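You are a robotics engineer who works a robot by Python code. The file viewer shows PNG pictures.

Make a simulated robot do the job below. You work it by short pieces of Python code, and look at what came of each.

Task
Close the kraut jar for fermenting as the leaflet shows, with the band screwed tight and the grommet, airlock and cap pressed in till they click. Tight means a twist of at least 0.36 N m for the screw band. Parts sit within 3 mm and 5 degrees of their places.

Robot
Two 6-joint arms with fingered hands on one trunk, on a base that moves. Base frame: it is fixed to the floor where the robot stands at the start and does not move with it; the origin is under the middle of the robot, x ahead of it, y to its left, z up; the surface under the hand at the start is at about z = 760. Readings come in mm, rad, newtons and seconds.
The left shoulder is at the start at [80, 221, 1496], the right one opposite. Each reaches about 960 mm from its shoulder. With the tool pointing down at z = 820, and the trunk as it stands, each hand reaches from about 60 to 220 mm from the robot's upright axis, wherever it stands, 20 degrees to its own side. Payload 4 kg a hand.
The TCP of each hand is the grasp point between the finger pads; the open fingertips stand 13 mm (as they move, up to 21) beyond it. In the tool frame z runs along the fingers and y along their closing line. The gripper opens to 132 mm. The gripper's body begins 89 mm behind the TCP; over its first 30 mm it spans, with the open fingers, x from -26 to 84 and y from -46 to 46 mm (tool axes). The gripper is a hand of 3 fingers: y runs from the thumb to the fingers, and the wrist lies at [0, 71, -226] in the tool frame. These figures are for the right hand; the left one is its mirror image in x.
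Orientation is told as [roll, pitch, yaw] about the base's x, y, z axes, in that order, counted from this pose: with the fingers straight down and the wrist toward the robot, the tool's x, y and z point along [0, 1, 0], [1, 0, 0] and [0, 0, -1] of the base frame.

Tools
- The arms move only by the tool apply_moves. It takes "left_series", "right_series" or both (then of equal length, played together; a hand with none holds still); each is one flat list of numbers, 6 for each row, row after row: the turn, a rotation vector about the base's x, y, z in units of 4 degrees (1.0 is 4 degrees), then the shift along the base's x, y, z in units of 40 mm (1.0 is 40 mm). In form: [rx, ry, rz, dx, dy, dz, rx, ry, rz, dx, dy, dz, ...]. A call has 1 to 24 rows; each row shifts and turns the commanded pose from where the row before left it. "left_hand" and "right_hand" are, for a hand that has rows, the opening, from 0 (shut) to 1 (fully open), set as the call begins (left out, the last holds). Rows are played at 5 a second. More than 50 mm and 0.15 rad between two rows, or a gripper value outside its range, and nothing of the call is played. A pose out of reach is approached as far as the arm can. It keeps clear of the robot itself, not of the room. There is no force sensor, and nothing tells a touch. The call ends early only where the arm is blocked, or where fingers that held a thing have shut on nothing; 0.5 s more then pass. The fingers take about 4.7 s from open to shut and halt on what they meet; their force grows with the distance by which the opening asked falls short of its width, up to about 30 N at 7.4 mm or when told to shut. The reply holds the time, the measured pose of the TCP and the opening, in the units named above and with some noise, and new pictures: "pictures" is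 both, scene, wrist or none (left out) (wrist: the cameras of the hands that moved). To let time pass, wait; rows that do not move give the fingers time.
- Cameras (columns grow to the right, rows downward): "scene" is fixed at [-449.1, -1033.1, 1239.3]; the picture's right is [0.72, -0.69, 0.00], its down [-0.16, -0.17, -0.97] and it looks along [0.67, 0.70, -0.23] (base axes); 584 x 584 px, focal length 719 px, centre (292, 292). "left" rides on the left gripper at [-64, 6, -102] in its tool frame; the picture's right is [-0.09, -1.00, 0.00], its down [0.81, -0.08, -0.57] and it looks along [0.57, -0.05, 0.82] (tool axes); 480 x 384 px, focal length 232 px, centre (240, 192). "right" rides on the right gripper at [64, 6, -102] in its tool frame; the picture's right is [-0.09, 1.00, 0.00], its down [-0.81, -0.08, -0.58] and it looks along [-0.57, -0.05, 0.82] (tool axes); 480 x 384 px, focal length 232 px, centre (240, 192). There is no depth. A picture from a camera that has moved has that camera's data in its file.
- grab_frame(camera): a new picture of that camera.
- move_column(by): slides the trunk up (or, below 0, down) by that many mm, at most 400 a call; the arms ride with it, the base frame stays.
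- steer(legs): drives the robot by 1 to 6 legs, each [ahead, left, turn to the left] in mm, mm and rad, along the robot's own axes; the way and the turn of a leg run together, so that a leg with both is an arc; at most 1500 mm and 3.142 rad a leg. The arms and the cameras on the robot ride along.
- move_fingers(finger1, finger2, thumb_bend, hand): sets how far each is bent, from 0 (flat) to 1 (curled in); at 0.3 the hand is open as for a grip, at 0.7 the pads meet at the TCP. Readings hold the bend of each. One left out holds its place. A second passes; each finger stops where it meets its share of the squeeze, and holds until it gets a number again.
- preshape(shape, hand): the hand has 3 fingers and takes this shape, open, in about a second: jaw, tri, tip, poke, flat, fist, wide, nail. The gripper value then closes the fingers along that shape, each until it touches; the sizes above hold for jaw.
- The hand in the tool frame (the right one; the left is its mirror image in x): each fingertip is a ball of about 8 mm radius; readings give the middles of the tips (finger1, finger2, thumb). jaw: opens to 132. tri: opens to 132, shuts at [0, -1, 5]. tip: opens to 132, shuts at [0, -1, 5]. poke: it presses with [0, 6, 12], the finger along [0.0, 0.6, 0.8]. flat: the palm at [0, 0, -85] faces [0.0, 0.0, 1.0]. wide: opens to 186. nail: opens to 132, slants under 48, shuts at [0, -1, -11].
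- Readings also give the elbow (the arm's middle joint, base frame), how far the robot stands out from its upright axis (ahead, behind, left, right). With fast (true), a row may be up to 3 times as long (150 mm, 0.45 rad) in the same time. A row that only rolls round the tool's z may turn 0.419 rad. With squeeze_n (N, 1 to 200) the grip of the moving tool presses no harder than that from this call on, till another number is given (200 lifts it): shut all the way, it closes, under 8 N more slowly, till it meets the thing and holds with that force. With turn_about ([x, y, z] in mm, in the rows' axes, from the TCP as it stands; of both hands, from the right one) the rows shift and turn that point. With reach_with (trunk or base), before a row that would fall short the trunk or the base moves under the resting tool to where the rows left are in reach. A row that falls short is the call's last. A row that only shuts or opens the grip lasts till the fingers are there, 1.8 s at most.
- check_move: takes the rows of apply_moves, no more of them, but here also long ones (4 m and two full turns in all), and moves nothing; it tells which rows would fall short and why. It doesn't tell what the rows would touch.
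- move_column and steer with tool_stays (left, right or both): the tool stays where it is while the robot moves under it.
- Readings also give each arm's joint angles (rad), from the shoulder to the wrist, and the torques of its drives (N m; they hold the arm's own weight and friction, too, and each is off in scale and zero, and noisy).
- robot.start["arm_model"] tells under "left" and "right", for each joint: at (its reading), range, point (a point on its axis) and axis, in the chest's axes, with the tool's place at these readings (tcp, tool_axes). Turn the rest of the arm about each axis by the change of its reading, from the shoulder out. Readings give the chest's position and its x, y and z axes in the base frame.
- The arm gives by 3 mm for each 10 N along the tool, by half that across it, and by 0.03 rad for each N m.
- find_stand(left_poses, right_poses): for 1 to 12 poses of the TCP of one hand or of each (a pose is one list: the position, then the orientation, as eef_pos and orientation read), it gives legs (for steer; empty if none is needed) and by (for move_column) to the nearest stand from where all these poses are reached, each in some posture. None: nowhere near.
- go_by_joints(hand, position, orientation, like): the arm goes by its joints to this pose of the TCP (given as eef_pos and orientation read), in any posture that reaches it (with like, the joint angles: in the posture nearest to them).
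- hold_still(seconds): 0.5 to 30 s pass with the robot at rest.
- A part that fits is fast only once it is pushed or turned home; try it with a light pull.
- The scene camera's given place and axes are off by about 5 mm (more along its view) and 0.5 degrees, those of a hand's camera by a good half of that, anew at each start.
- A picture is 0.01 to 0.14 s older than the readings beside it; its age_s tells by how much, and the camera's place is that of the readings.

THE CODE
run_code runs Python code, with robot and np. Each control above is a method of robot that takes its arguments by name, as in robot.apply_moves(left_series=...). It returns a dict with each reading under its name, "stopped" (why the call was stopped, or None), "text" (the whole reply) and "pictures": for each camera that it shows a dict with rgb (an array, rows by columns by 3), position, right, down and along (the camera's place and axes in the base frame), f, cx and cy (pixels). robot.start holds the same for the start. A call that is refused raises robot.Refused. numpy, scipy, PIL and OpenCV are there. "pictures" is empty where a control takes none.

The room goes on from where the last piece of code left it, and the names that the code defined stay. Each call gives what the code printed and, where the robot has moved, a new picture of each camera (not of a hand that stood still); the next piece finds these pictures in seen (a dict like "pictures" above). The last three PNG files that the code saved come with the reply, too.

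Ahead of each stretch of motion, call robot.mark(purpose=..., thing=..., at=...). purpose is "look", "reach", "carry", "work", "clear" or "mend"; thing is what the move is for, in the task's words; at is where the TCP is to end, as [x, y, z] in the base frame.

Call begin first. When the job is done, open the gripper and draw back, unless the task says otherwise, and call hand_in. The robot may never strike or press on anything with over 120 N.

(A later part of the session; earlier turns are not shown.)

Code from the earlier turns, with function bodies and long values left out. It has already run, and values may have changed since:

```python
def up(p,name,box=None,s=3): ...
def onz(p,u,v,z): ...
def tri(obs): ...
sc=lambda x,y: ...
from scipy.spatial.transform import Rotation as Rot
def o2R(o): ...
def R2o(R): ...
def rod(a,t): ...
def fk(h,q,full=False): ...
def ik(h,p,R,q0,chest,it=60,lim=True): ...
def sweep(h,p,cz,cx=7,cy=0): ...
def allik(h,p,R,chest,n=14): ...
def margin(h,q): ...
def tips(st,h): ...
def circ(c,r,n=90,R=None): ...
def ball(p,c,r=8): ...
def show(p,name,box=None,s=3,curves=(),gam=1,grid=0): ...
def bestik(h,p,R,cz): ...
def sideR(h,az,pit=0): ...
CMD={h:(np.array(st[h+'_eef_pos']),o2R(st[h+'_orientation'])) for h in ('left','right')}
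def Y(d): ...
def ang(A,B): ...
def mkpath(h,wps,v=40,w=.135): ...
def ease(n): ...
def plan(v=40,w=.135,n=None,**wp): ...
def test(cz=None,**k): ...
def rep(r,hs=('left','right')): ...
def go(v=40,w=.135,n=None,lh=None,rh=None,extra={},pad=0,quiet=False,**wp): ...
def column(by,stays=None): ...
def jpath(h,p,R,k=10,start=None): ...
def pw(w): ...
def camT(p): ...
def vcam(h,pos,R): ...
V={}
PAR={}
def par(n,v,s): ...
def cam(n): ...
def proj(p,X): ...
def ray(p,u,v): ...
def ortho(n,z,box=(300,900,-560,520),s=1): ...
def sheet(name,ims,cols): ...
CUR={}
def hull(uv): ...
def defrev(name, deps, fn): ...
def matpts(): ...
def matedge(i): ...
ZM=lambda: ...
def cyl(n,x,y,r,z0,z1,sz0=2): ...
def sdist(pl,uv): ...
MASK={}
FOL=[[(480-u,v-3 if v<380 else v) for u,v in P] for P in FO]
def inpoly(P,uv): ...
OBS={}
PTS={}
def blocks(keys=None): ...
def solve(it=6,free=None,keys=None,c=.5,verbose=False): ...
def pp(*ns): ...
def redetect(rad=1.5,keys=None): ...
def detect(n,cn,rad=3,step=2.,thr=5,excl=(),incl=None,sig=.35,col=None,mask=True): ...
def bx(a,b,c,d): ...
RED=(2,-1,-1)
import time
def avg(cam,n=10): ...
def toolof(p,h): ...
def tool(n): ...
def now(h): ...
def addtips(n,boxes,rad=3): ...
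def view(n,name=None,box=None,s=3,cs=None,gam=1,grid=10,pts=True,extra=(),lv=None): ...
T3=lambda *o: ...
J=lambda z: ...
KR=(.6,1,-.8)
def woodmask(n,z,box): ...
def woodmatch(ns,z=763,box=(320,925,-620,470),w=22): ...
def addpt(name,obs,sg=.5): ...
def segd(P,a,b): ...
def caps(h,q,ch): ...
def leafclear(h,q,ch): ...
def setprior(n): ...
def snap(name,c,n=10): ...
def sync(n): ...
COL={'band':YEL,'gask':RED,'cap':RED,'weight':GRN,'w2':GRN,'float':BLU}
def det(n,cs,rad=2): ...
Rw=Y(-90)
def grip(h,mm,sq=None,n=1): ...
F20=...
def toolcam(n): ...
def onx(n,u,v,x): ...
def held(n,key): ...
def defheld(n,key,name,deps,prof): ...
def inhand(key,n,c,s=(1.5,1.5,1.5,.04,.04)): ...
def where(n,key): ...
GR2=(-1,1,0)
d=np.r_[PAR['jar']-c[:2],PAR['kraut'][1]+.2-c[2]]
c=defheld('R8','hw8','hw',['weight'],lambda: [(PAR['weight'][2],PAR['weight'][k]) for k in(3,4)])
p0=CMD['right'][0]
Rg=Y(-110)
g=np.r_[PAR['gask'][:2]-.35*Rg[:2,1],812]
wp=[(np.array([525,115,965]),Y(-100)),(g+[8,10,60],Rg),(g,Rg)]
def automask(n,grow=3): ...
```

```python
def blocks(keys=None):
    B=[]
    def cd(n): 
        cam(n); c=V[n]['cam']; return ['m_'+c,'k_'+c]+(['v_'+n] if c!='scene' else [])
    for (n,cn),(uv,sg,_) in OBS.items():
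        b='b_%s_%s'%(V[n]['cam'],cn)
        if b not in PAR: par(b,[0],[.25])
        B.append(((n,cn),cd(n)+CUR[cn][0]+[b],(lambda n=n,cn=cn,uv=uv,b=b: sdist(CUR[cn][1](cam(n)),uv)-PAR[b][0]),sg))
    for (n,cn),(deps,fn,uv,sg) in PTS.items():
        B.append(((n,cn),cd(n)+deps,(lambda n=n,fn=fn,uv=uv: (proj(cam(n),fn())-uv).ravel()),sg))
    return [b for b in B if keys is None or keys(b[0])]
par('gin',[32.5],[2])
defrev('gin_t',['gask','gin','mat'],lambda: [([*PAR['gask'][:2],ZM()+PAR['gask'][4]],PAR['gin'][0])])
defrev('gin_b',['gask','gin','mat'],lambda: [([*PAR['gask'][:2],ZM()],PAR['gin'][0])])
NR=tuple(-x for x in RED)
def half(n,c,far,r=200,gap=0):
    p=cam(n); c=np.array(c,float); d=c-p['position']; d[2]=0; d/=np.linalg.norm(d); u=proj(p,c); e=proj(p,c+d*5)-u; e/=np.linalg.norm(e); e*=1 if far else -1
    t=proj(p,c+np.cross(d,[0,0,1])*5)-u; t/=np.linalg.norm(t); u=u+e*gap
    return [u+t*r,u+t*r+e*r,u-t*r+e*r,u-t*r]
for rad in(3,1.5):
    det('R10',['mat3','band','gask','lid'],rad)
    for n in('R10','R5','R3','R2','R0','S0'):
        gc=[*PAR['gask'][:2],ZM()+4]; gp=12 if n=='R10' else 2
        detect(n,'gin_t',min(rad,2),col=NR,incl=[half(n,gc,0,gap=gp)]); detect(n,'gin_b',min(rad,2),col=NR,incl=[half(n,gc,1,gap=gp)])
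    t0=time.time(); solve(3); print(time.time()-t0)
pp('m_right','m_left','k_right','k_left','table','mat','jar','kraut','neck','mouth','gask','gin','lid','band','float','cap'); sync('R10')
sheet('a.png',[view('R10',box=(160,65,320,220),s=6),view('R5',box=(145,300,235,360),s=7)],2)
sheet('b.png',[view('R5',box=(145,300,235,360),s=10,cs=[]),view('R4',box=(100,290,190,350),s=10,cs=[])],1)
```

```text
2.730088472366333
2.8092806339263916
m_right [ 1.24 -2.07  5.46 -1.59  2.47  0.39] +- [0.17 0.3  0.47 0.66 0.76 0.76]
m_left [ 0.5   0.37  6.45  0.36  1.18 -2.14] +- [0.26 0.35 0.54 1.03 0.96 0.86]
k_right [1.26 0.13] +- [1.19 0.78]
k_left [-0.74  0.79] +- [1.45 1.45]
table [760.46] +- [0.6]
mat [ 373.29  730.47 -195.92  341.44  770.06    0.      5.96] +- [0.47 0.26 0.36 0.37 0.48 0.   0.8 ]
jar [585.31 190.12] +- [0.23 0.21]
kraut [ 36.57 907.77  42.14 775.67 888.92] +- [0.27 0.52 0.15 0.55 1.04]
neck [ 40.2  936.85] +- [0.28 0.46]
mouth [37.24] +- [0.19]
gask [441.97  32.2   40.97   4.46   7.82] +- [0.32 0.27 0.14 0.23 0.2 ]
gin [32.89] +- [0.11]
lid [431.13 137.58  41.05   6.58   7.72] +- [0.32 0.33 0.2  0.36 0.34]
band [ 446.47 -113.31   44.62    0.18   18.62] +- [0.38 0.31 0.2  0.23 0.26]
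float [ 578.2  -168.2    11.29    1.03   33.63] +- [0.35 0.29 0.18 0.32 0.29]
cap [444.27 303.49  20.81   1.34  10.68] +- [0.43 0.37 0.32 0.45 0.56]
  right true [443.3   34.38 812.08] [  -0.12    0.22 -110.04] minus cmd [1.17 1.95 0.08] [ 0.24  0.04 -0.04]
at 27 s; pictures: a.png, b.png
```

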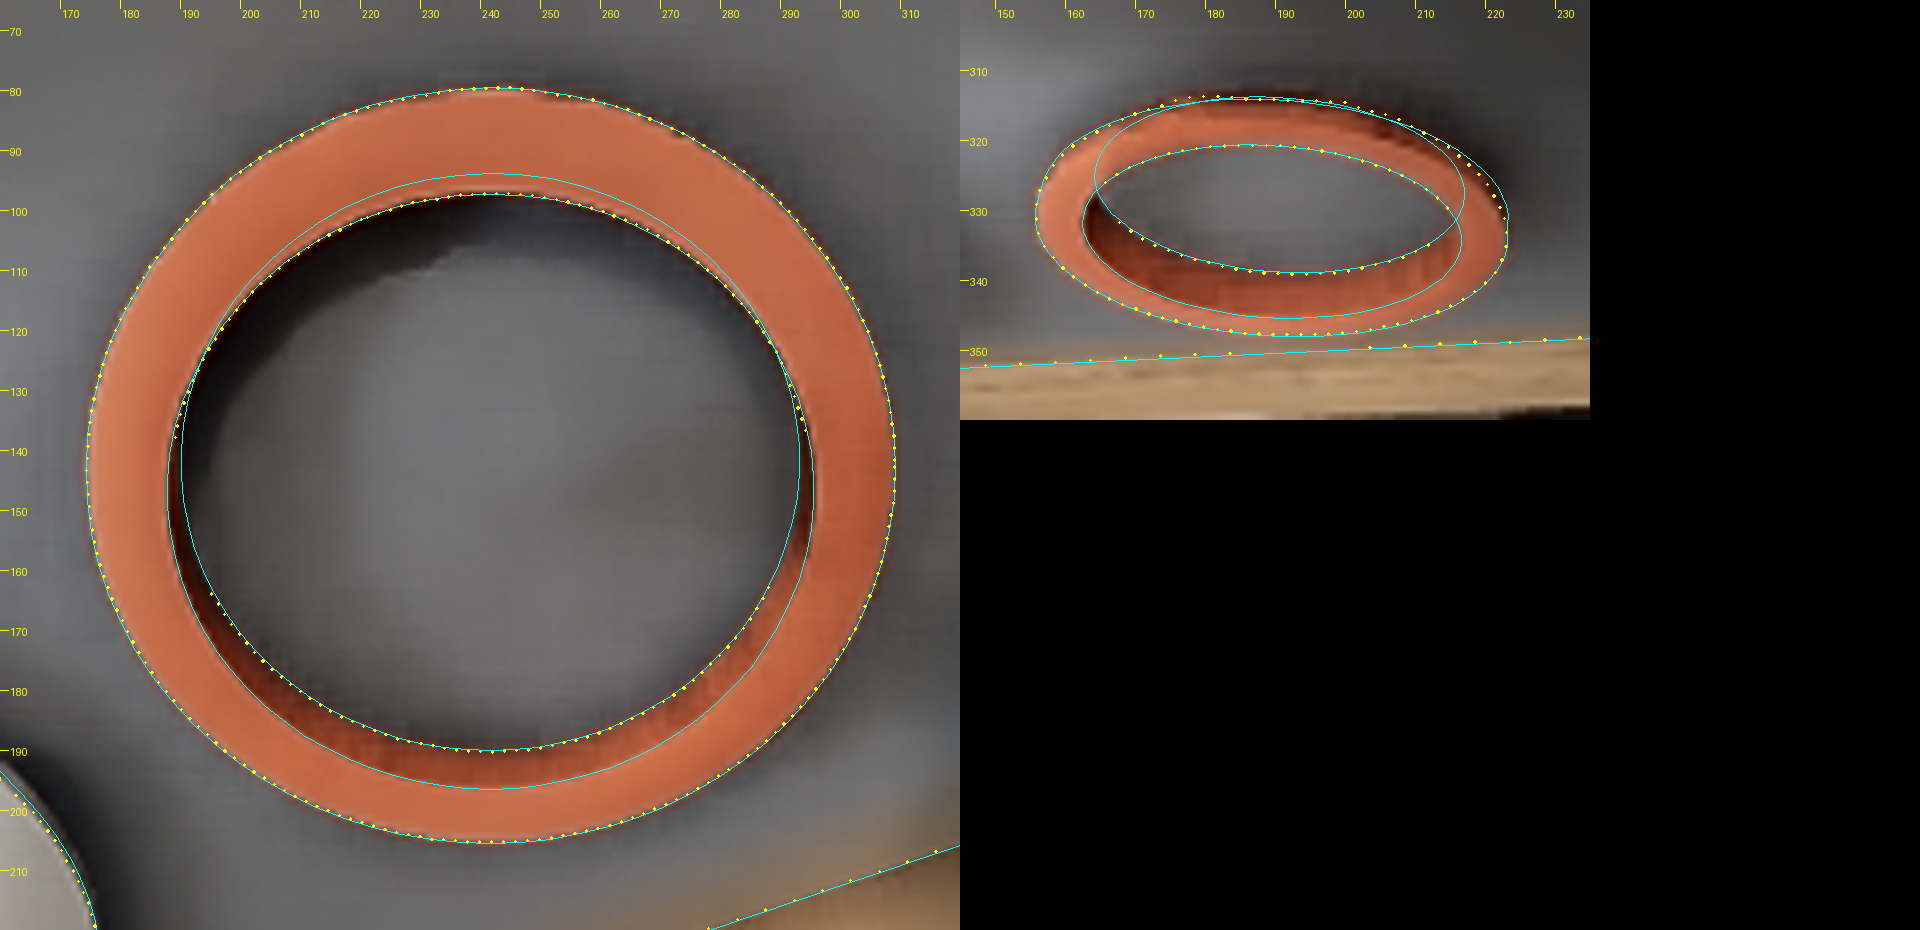

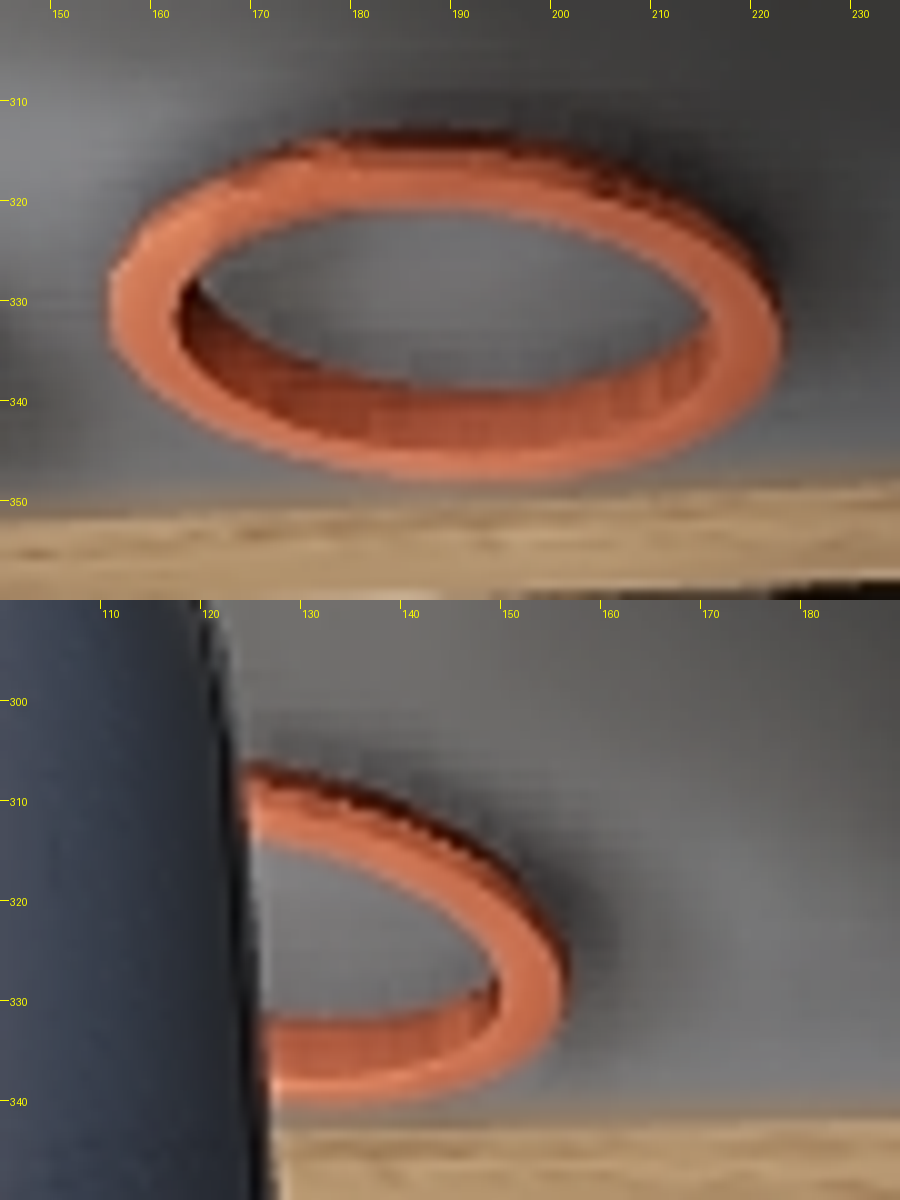

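```python
TX=lambda d: Rot.from_euler('x',d,degrees=True).as_matrix()
Rg=Y(-110)@TX(-.6); g=np.r_[PAR['gask'][:2]-.35*Rg[:2,1],782.7]
r=go(right=[(g+[0,0,12],Rg),(g,Rg)],v=9)
snap('R11a','right');automask('R11a'); det('R11a',['mat3','band','gask','lid'],3); solve(3,free=['v_R11a']); print(tool('R11a')[0])
ok=np.median(np.abs(sdist(CUR['gask'][1](cam('R11a')),OBS[('R11a','gask')][0])))<.5 and len(OBS[('R11a','gask')][0])>120; print(ok)
if ok:
    r=grip('right',0,9)
    snap('R11','right');automask('R11')
    view('R11','a.png',(110,70,390,270),5,cs=['gask','gin_t','gin_b'])
```

```text
t 28.7 stopped None chest [4.4, 1.0, 1401.3]
  right [442.7, 31.9, 782.9] [   0.17   -0.57 -110.01] err [ 0.61 -0.63  0.2 ] w 93.3 q [-0.51  0.01  1.63  0.47 -1.12  2.33] tau [ 2.45 10.74  6.99  0.66  0.29 -0.17]
[442.89  31.37 783.38]
True
t 30.1 stopped None chest [4.3, 1.1, 1401.3]
  right [443.0, 32.4, 782.9] [   0.29   -0.57 -110.01] err [ 0.91 -0.13  0.2 ] w 74.3 q [-0.51  0.01  1.63  0.48 -1.12  2.33] tau [ 2.05 10.68  6.14  0.41  0.06 -0.06]
  tips [[11.3, 44.4, 4.9], [-11.6, 45.2, 4.9], [-0.5, -46.8, 4.8]] [0.48, 0.47, 0.47]
at 30 s; pictures: scene, right, a.png
```

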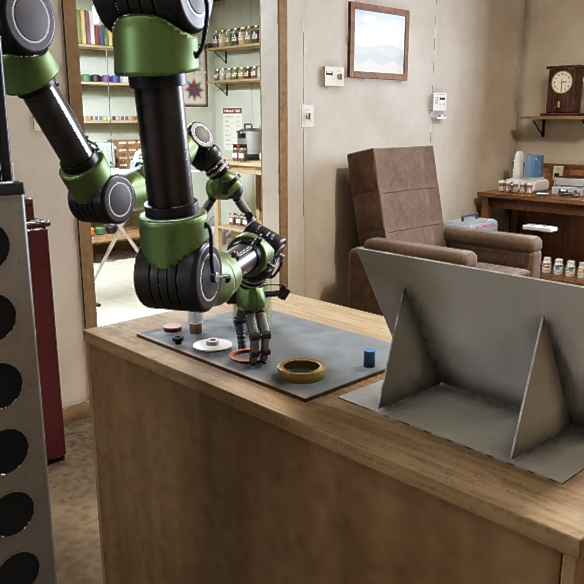

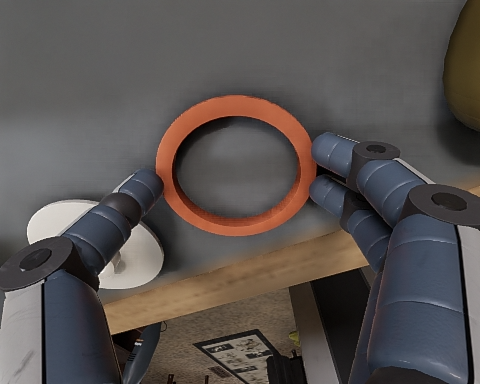

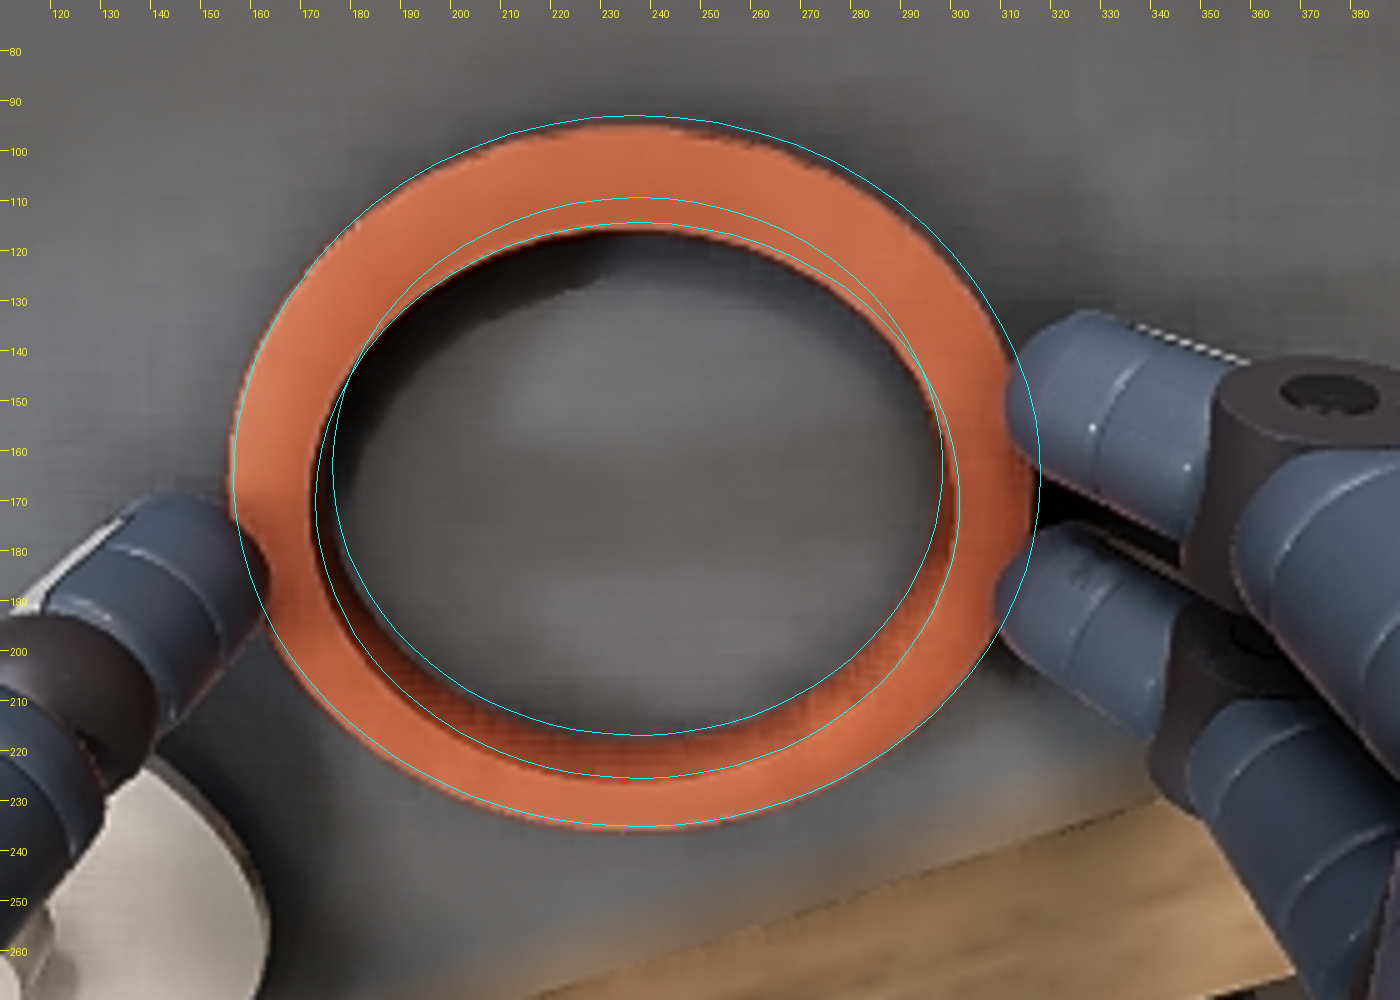

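```python
def gasket_held(n,key):
    a=defheld(n,key,'hg',['gask'],lambda: [(PAR['gask'][2],PAR['gask'][k]) for k in(3,4)])
    b=defheld(n,key,'hgt',['gask','gin'],lambda: [(PAR['gin'][0],PAR['gask'][4])])
    c=defheld(n,key,'hgb',['gin'],lambda: [(PAR['gin'][0],0)]); return a,b,c
def det_gasket(n,m,key,rad,gap=12,excl=()):
    cc=held(m,key)[0]+[0,0,4]
    detect(n,'hg'+m,rad,col=RED,excl=excl); detect(n,'hgt'+m,rad,col=NR,incl=[half(n,cc,0,gap=gap)],excl=excl); detect(n,'hgb'+m,rad,col=NR,incl=[half(n,cc,1,gap=gap)],excl=excl)
det('R11',['mat3','band','lid'],3); solve(3,free=['v_R11'])
inhand('hg','R11',[*PAR['gask'][:2],ZM()]); gasket_held('R11','hg')
for rad in(3,1.5): det_gasket('R11','R11','hg',rad); solve(3,free=['v_R11','hg'])
where('R11','hg'); sync('R11')
p0=CMD['right'][0]; jt=np.r_[PAR['jar'],PAR['neck'][1]+8]-Rg@PAR['hg'][:3]
wp=[(p0+[0,0,20],Rg),(p0+[15,18,130],Rg),(jt+[-62,-70,22],Rg),(jt+[-6,-7,10],Rg),(jt,Rg)]
robot.mark(purpose='carry',thing='gasket',at=(jt-[0,0,12]).tolist())
r=go(right=wp,v=26)
snap('R12','right');snap('L12','left');snap('S12','scene');automask('R12');MASK['L12']=FOL
par('hg12',PAR['hg'],[1.5,1.5,1.5,.04,.04]); gasket_held('R12','hg12')
for rad in(3,1.5):
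    det('R12',['mat2','band'],rad); det('L12',['mat1','mat2','lid','cap'],rad)
    detect('R12','kbody',rad,col=KR,incl=[bx(170,30,310,100)]); detect('L12','kbody',rad,col=KR,incl=[bx(200,150,320,280)])
    detect('R12','w3',rad,col=GR2,thr=2,incl=[bx(190,175,290,215)]); detect('L12','w3',rad,col=GR2,thr=2,incl=[bx(220,260,320,295)])
    det_gasket('R12','R12','hg12',rad); det_gasket('L12','R12','hg12',rad,gap=3,excl=[bx(262,300,305,384)])
    solve(3,free=['v_R12','v_L12','hg12'])
where('R12','hg12'); pp('jar','neck'); sync('R12')
view('R12','a.png',(120,40,360,260),5)
sheet('b.png',[view('L12',box=(200,240,340,384),s=6),view('S12',box=(222,230,282,290),s=10,cs=['hgR12'])],2)
```

```text
hg [-1.32  0.08 13.56  0.01 -0.01]
  part [442.02  32.7  770.19] tilt [ 0.2  -0.15] in hand [-1.48 -0.44 13.36] [ 0.65 -0.53] sd [0.11 0.06 0.22 0.   0.  ]
  right true [443.25  31.93 783.57] [   0.29   -0.58 -109.98] minus cmd [ 1.16 -0.6   0.87] [-0.08 -0.28  0.02]
time_s: 31.3
left_eef_pos: [644.2, 355.2, 960.4]
left_orientation: [-0.001, -0.001, 2.532]
left_width: 131.9
left_shape: jaw
left_bend: [0.3, 0.3, 0.3]
left_fingertips: [[-12.1, 73.9, 4.9], [12.0, 74.0, 4.8], [-0.2, -74.5, 3.7]]
left_joint angles: [0.333, 0.473, 0.0, 1.513, 0.548, -1.534, 2.304]
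left_joint torques: [1.38, 23.71, 0.0, 6.18, 0.54, 0.07, 0.13]
left_elbow: [275.5, 288.3, 1083.3]
right_eef_pos: [446.5, 36.1, 854.2]
right_orientation: [0.005, -0.01, -1.92]
right_width: 45.9
right_shape: jaw
right_bend: [0.56, 0.55, 0.57]
right_fingertips: [[11.5, 31.1, 5.9], [-12.2, 31.4, 4.8], [-0.1, -31.7, 3.2]]
right_joint angles: [-0.513, 0.033, 0.0, 1.806, 0.438, -1.302, 2.431]
right_joint torques: [1.58, 12.06, -1.77, 6.73, 0.51, 0.23, -0.03]
right_elbow: [121.3, -197.0, 1025.4]
right joints allow a turn about the tool's z of: [0.349, -1.222]
trunk travel left (down, up): [-654.0, 186.0]
robot x, y, heading: [1.1, 1.2, 0.001]
stands out: [721.0, 290.0, 457.0, 317.0]
chest position: [4.6, 1.1, 1401.3]
chest axes: [[1.0, 0.0, -0.0026], [0.0, 1.0, -0.001], [0.0026, 0.001, 1.0]]
stopped in row 4 (right hand): the held thing left the tool; the commanded pose is now the measured one
t 31.3 stopped stopped in row 4 (right hand): the held thing left the tool; the commanded pose is now the measured one chest [4.6, 1.1, 1401.3]
  right [446.5, 36.1, 854.2] [   0.29   -0.57 -110.01] err [-140.1  -153.23 -104.02] w 45.9 q [-0.51  0.03  1.81  0.44 -1.3   2.43] tau [ 1.58 12.06  6.73  0.51  0.23 -0.03]
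  part [445.65  37.27 840.53] tilt [ 0.6  -0.04] in hand [-1.66 -0.5  13.54] [ 0.35 -0.84] sd [0.43 0.39 1.48 0.04 0.04]
jar [585.31 190.12] +- [0.23 0.21]
neck [ 40.2  936.85] +- [0.28 0.46]
  right true [447.02  36.37 854.07] [   0.26   -0.51 -109.97] minus cmd [-139.58 -152.96 -104.14] [-0.01 -0.28  0.04]
at 33 s; pictures: scene, right, a.png, b.png
```

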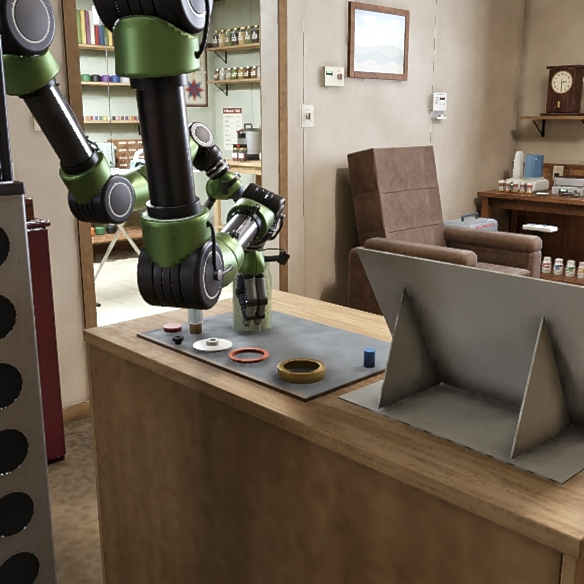

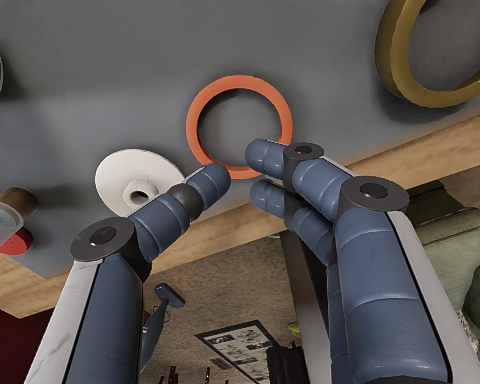

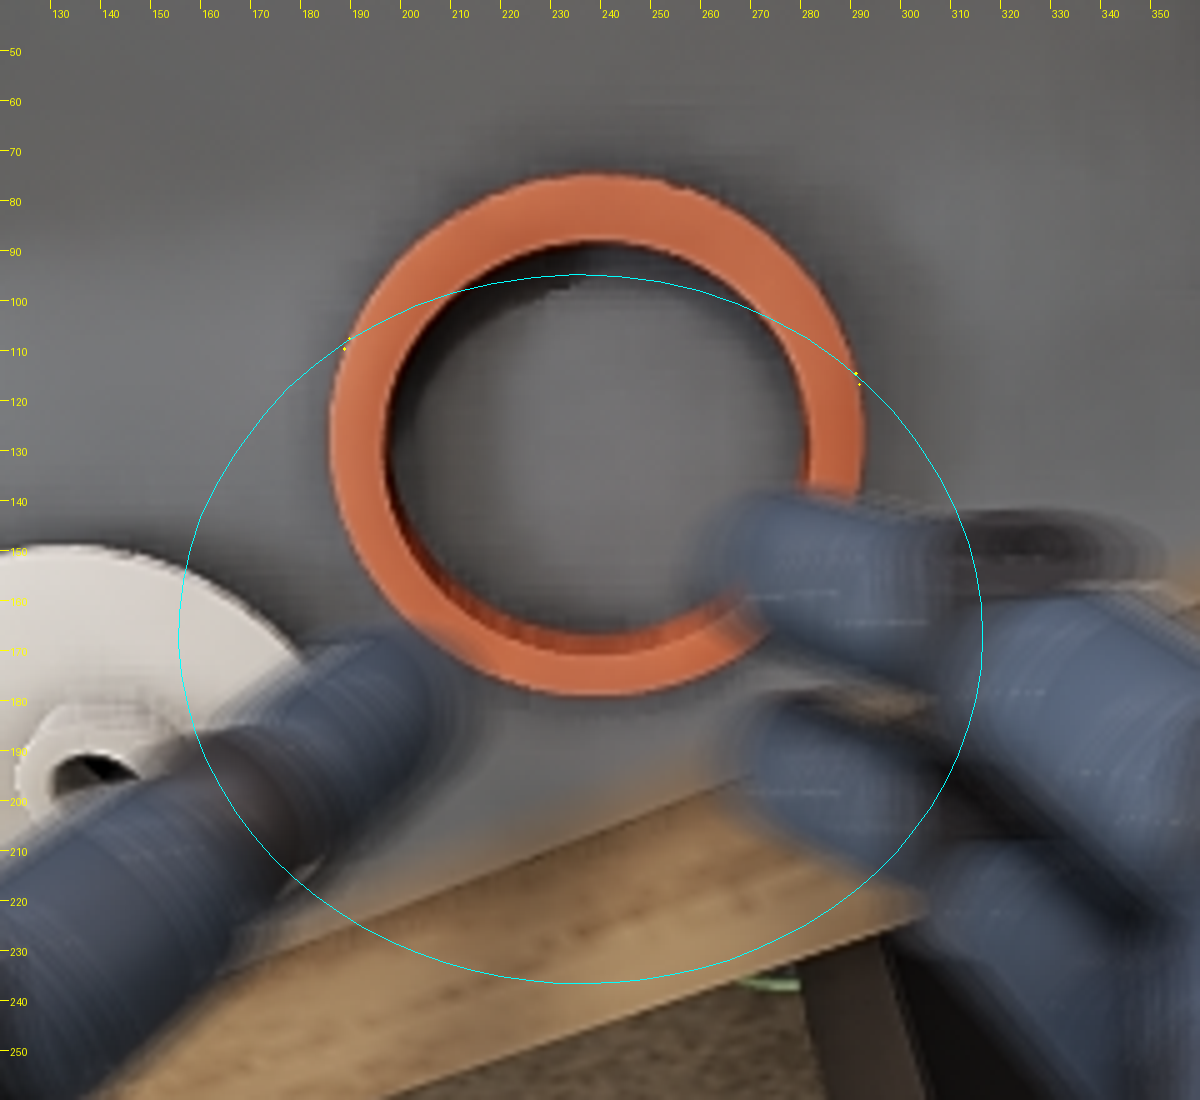

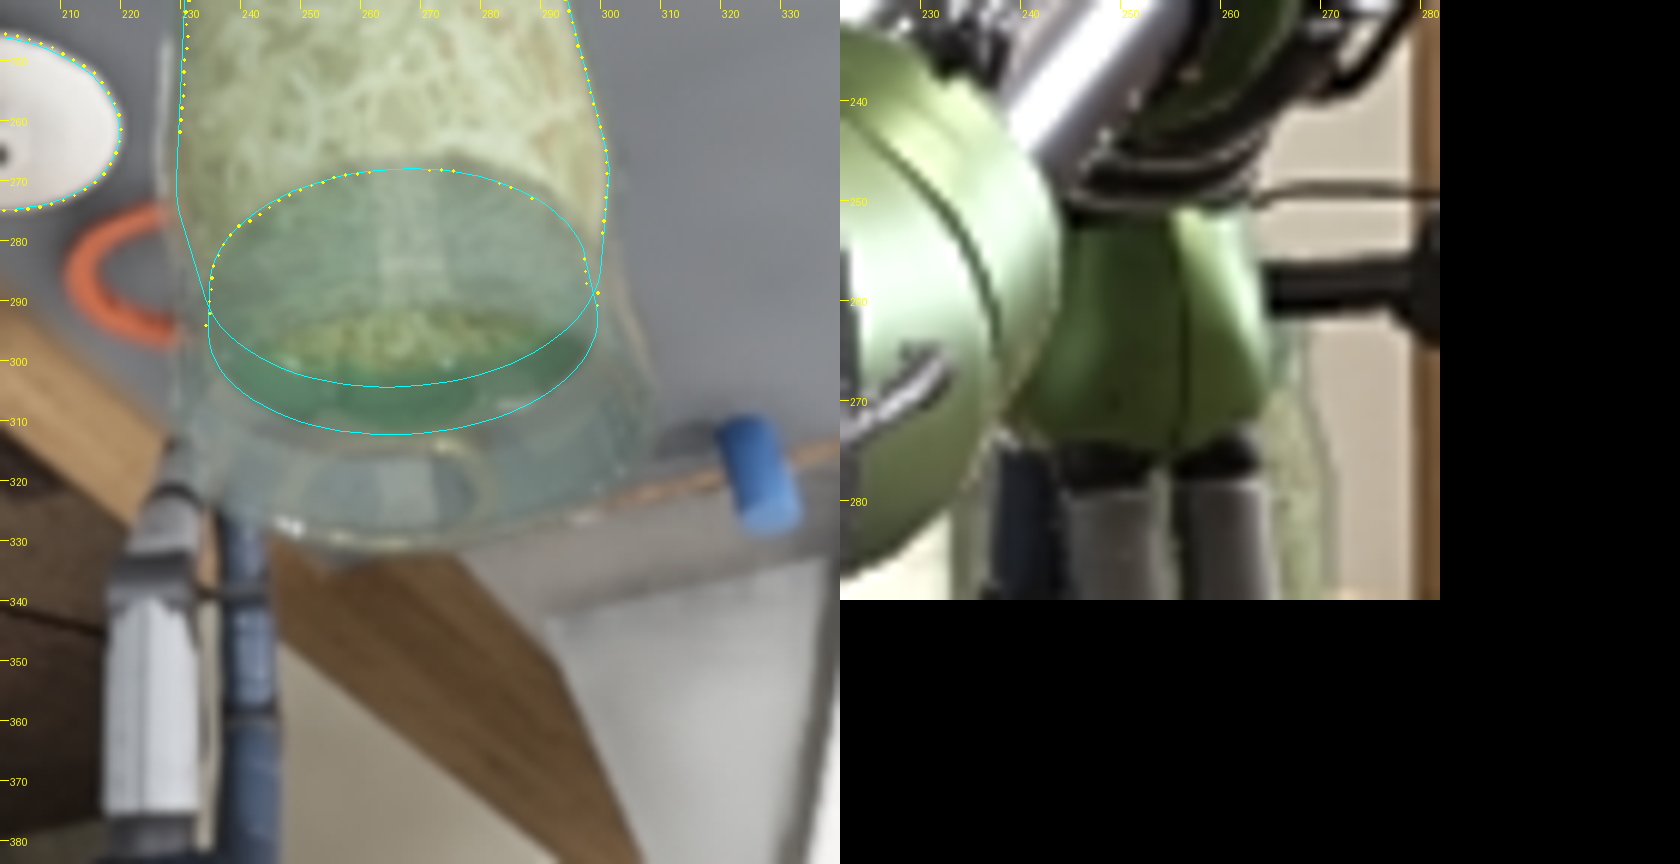

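```python
for k in [k for k in OBS if k[0] in('R12',) or k[1].endswith('R12')]: del OBS[k]
robot.mark(purpose='mend',thing='gasket',at=[442,33,783])
r=robot.preshape(shape='nail',hand='right'); rep(r,['right']); print(r['right_fingertips'],r['right_bend'])
Rg=Y(-110)
r=go(right=[([442,34,810],Rg)],v=9,rh=94,pad=1); print(r['right_fingertips'],r['right_bend'])
time.sleep(.5)
snap('R13','right');snap('S13','scene');snap('L13','left');automask('R13')
view('R13','a.png',None,3,cs=['gask','mat3','lid','band'])
sheet('b.png',[view('S13',box=(220,280,290,370),s=11,cs=[],gam=.7),view('R13',box=(310,120,420,240),s=7,cs=[],gam=.8)],2)
```

```text
t 33.6 stopped None chest [4.4, 1.0, 1401.3]
  right [446.3, 36.0, 854.1] [   0.17   -0.57 -110.01] err [-0.72 -0.37  0.03] w 131.8 q [-0.51  0.03  1.8   0.44 -1.3   2.43] tau [ 2.08 11.81  6.72  0.59  0.33 -0.08]
[[12.0, 71.3, 5.7], [-11.7, 68.2, 7.8], [0.0, -72.0, 6.3]] [0.32, 0.33, 0.29]
t 35.5 stopped None chest [4.4, 1.0, 1401.3]
  right [443.1, 33.9, 810.1] [  -0.06   -0.06 -110.01] err [ 1.1 -0.1  0.1] w 95.5 q [-0.51  0.01  1.7   0.47 -1.19  2.37] tau [ 2.19 11.33  6.94  0.57  0.27 -0.08]
[[11.3, 54.9, 4.5], [-12.2, 55.0, 5.0], [-0.4, -56.1, 3.8]] [0.41, 0.41, 0.41]
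at 36 s; pictures: scene, right, a.png, b.png
```

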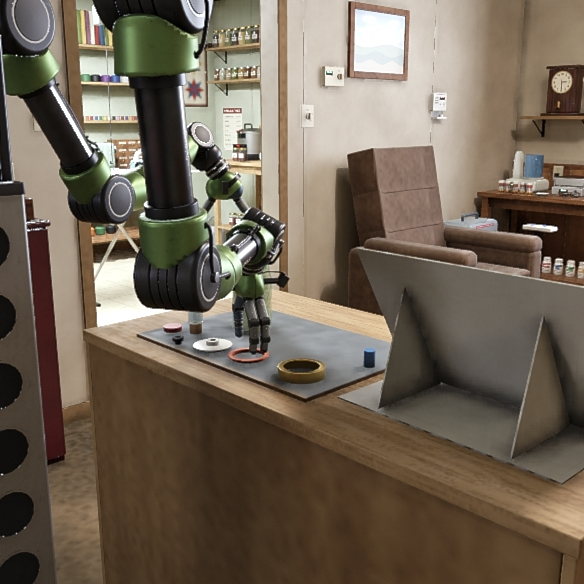

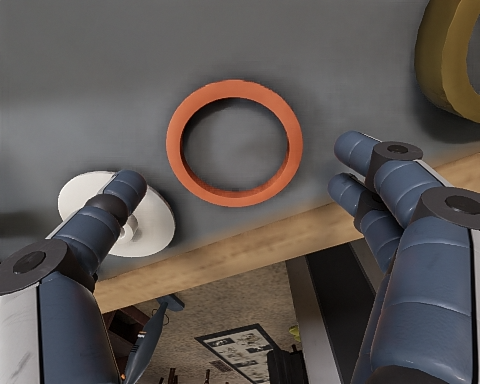

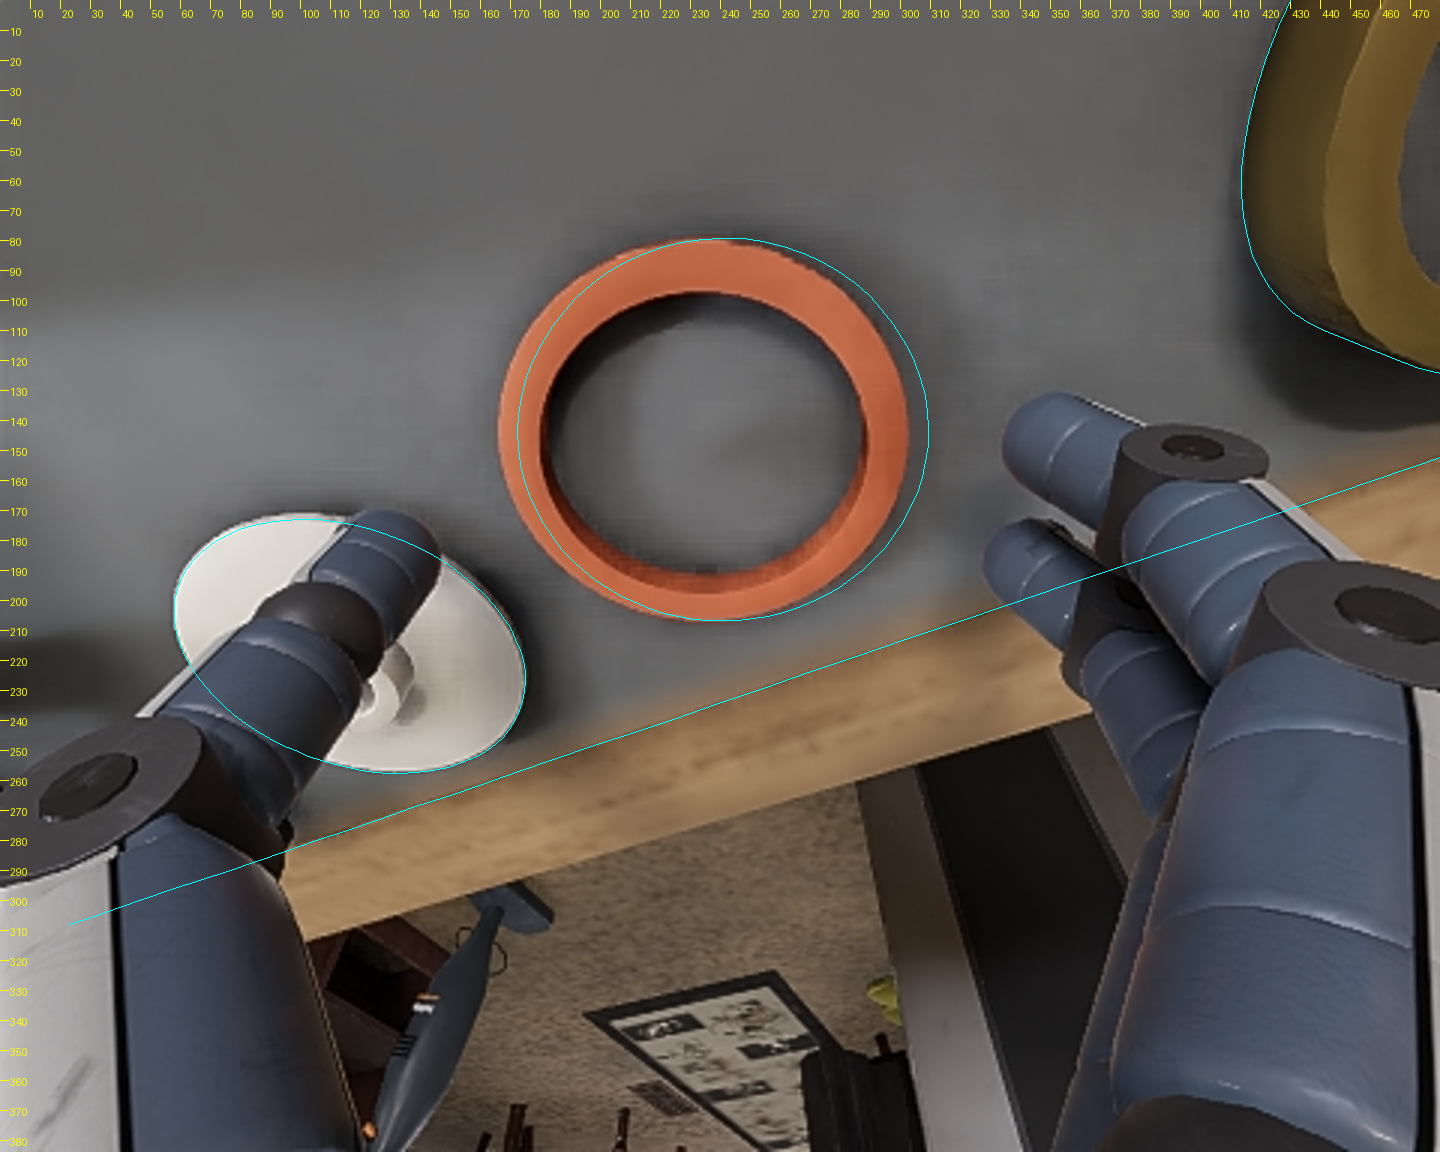

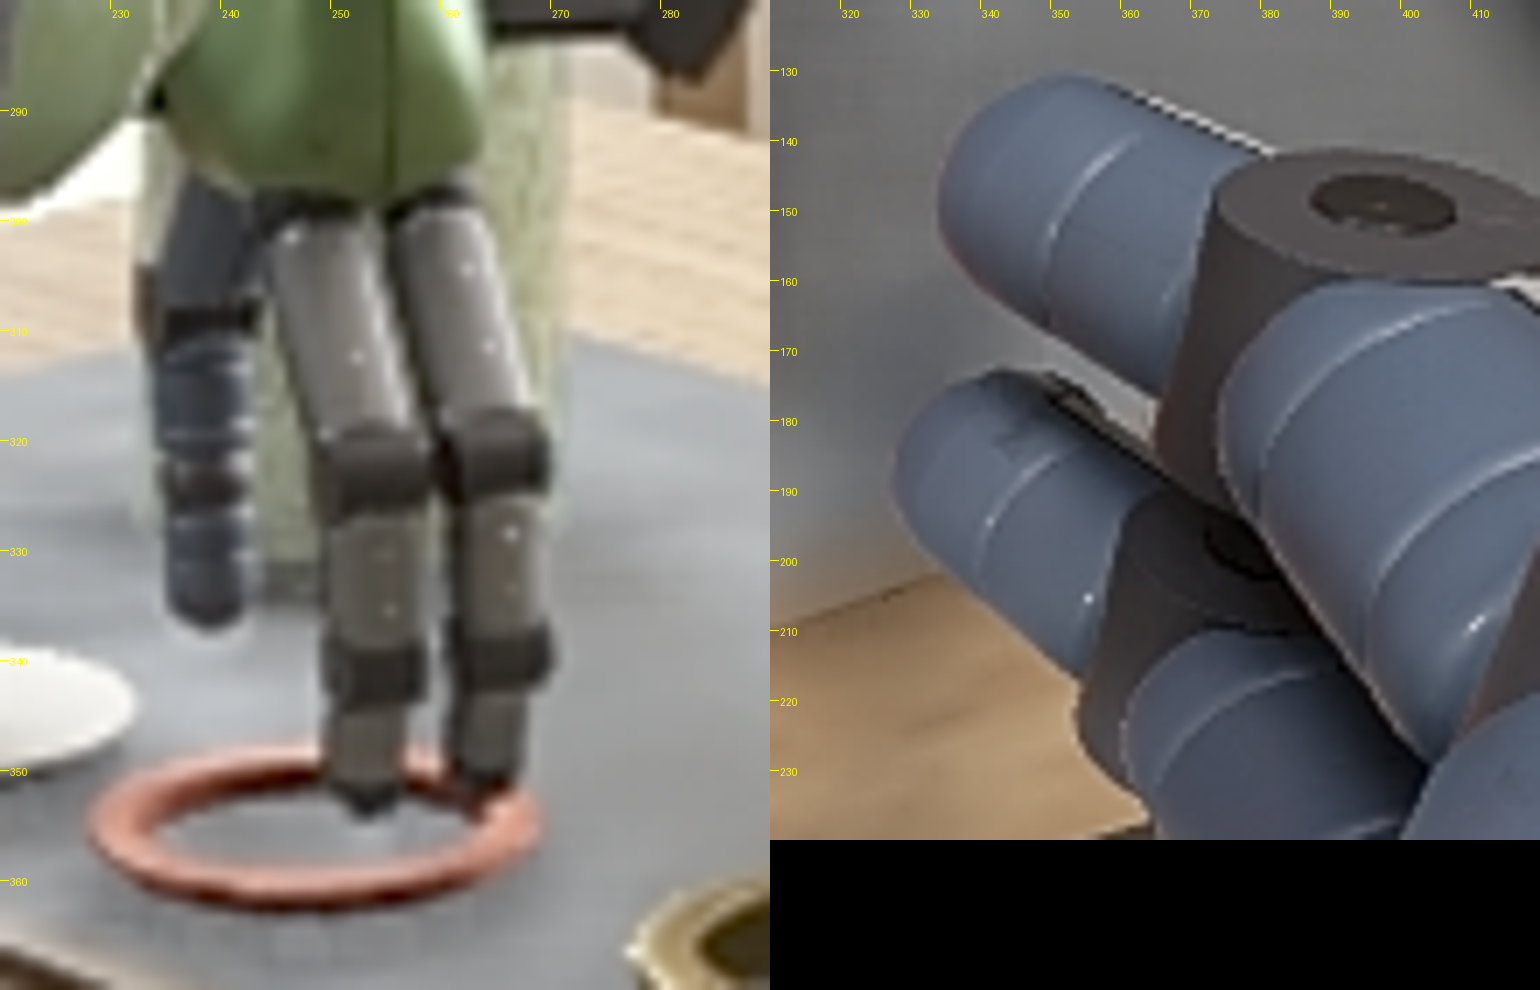

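```python
def ringat(key,xy):
    par(key,xy,[10,10])
    defrev(key,[key,'gask','mat'],lambda: [([*PAR[key],ZM()+PAR['gask'][k]],PAR['gask'][2]) for k in(3,4)]); COL[key]=RED
ringat('g2',[443.3,36])
for rad in(4,1.5): det('R13',['mat3','band','g2','lid'],rad); solve(3,free=['v_R13','g2'])
pp('g2'); sync('R13')
g=np.r_[PAR['g2']+37*Rg[:2,1],792]
r=go(right=[(g+[0,0,12]-6*Rg[:,1],Rg),(g,Rg)],n=13,rh=20); print(r['right_fingertips'],r['right_bend'])
time.sleep(.5)
snap('R14','right');snap('S14','scene');snap('L14','left')
x,R=tool('R14'); B=lambda n: [ball(cam(n),x+R@t,8.3) for t in r['right_fingertips']]
view('R14','a.png',None,3,cs=['g2','mat3','lid','band'],extra=B('R14'))
sheet('b.png',[view('S14',box=(225,290,295,380),s=11,cs=[],gam=.7,extra=B('S14')),view('R14',box=(170,140,320,260),s=6,cs=[],gam=.8)],2)
```

```text
g2 [442.89  36.06] +- [0.11 0.13]
  right true [442.01  34.71 809.89] [  -0.09   -0.04 -109.99] minus cmd [ 0.01  0.71 -0.11] [-0.01  0.1   0.01]
t 38.6 stopped None chest [4.3, 0.8, 1401.3]
  right [429.2, 0.5, 792.6] [  -0.06   -0.06 -110.01] err [-1.04 -0.79  0.6 ] w 19.7 q [-0.45 -0.06  1.73  0.51 -1.18  2.28] tau [ 2.19  9.47  6.53  0.63  0.33 -0.15]
[[12.4, 17.9, -10.5], [-11.5, 17.8, -10.9], [-0.4, -18.5, -11.7]] [0.7, 0.7, 0.49]
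at 39 s; pictures: scene, right, a.png, b.png
```

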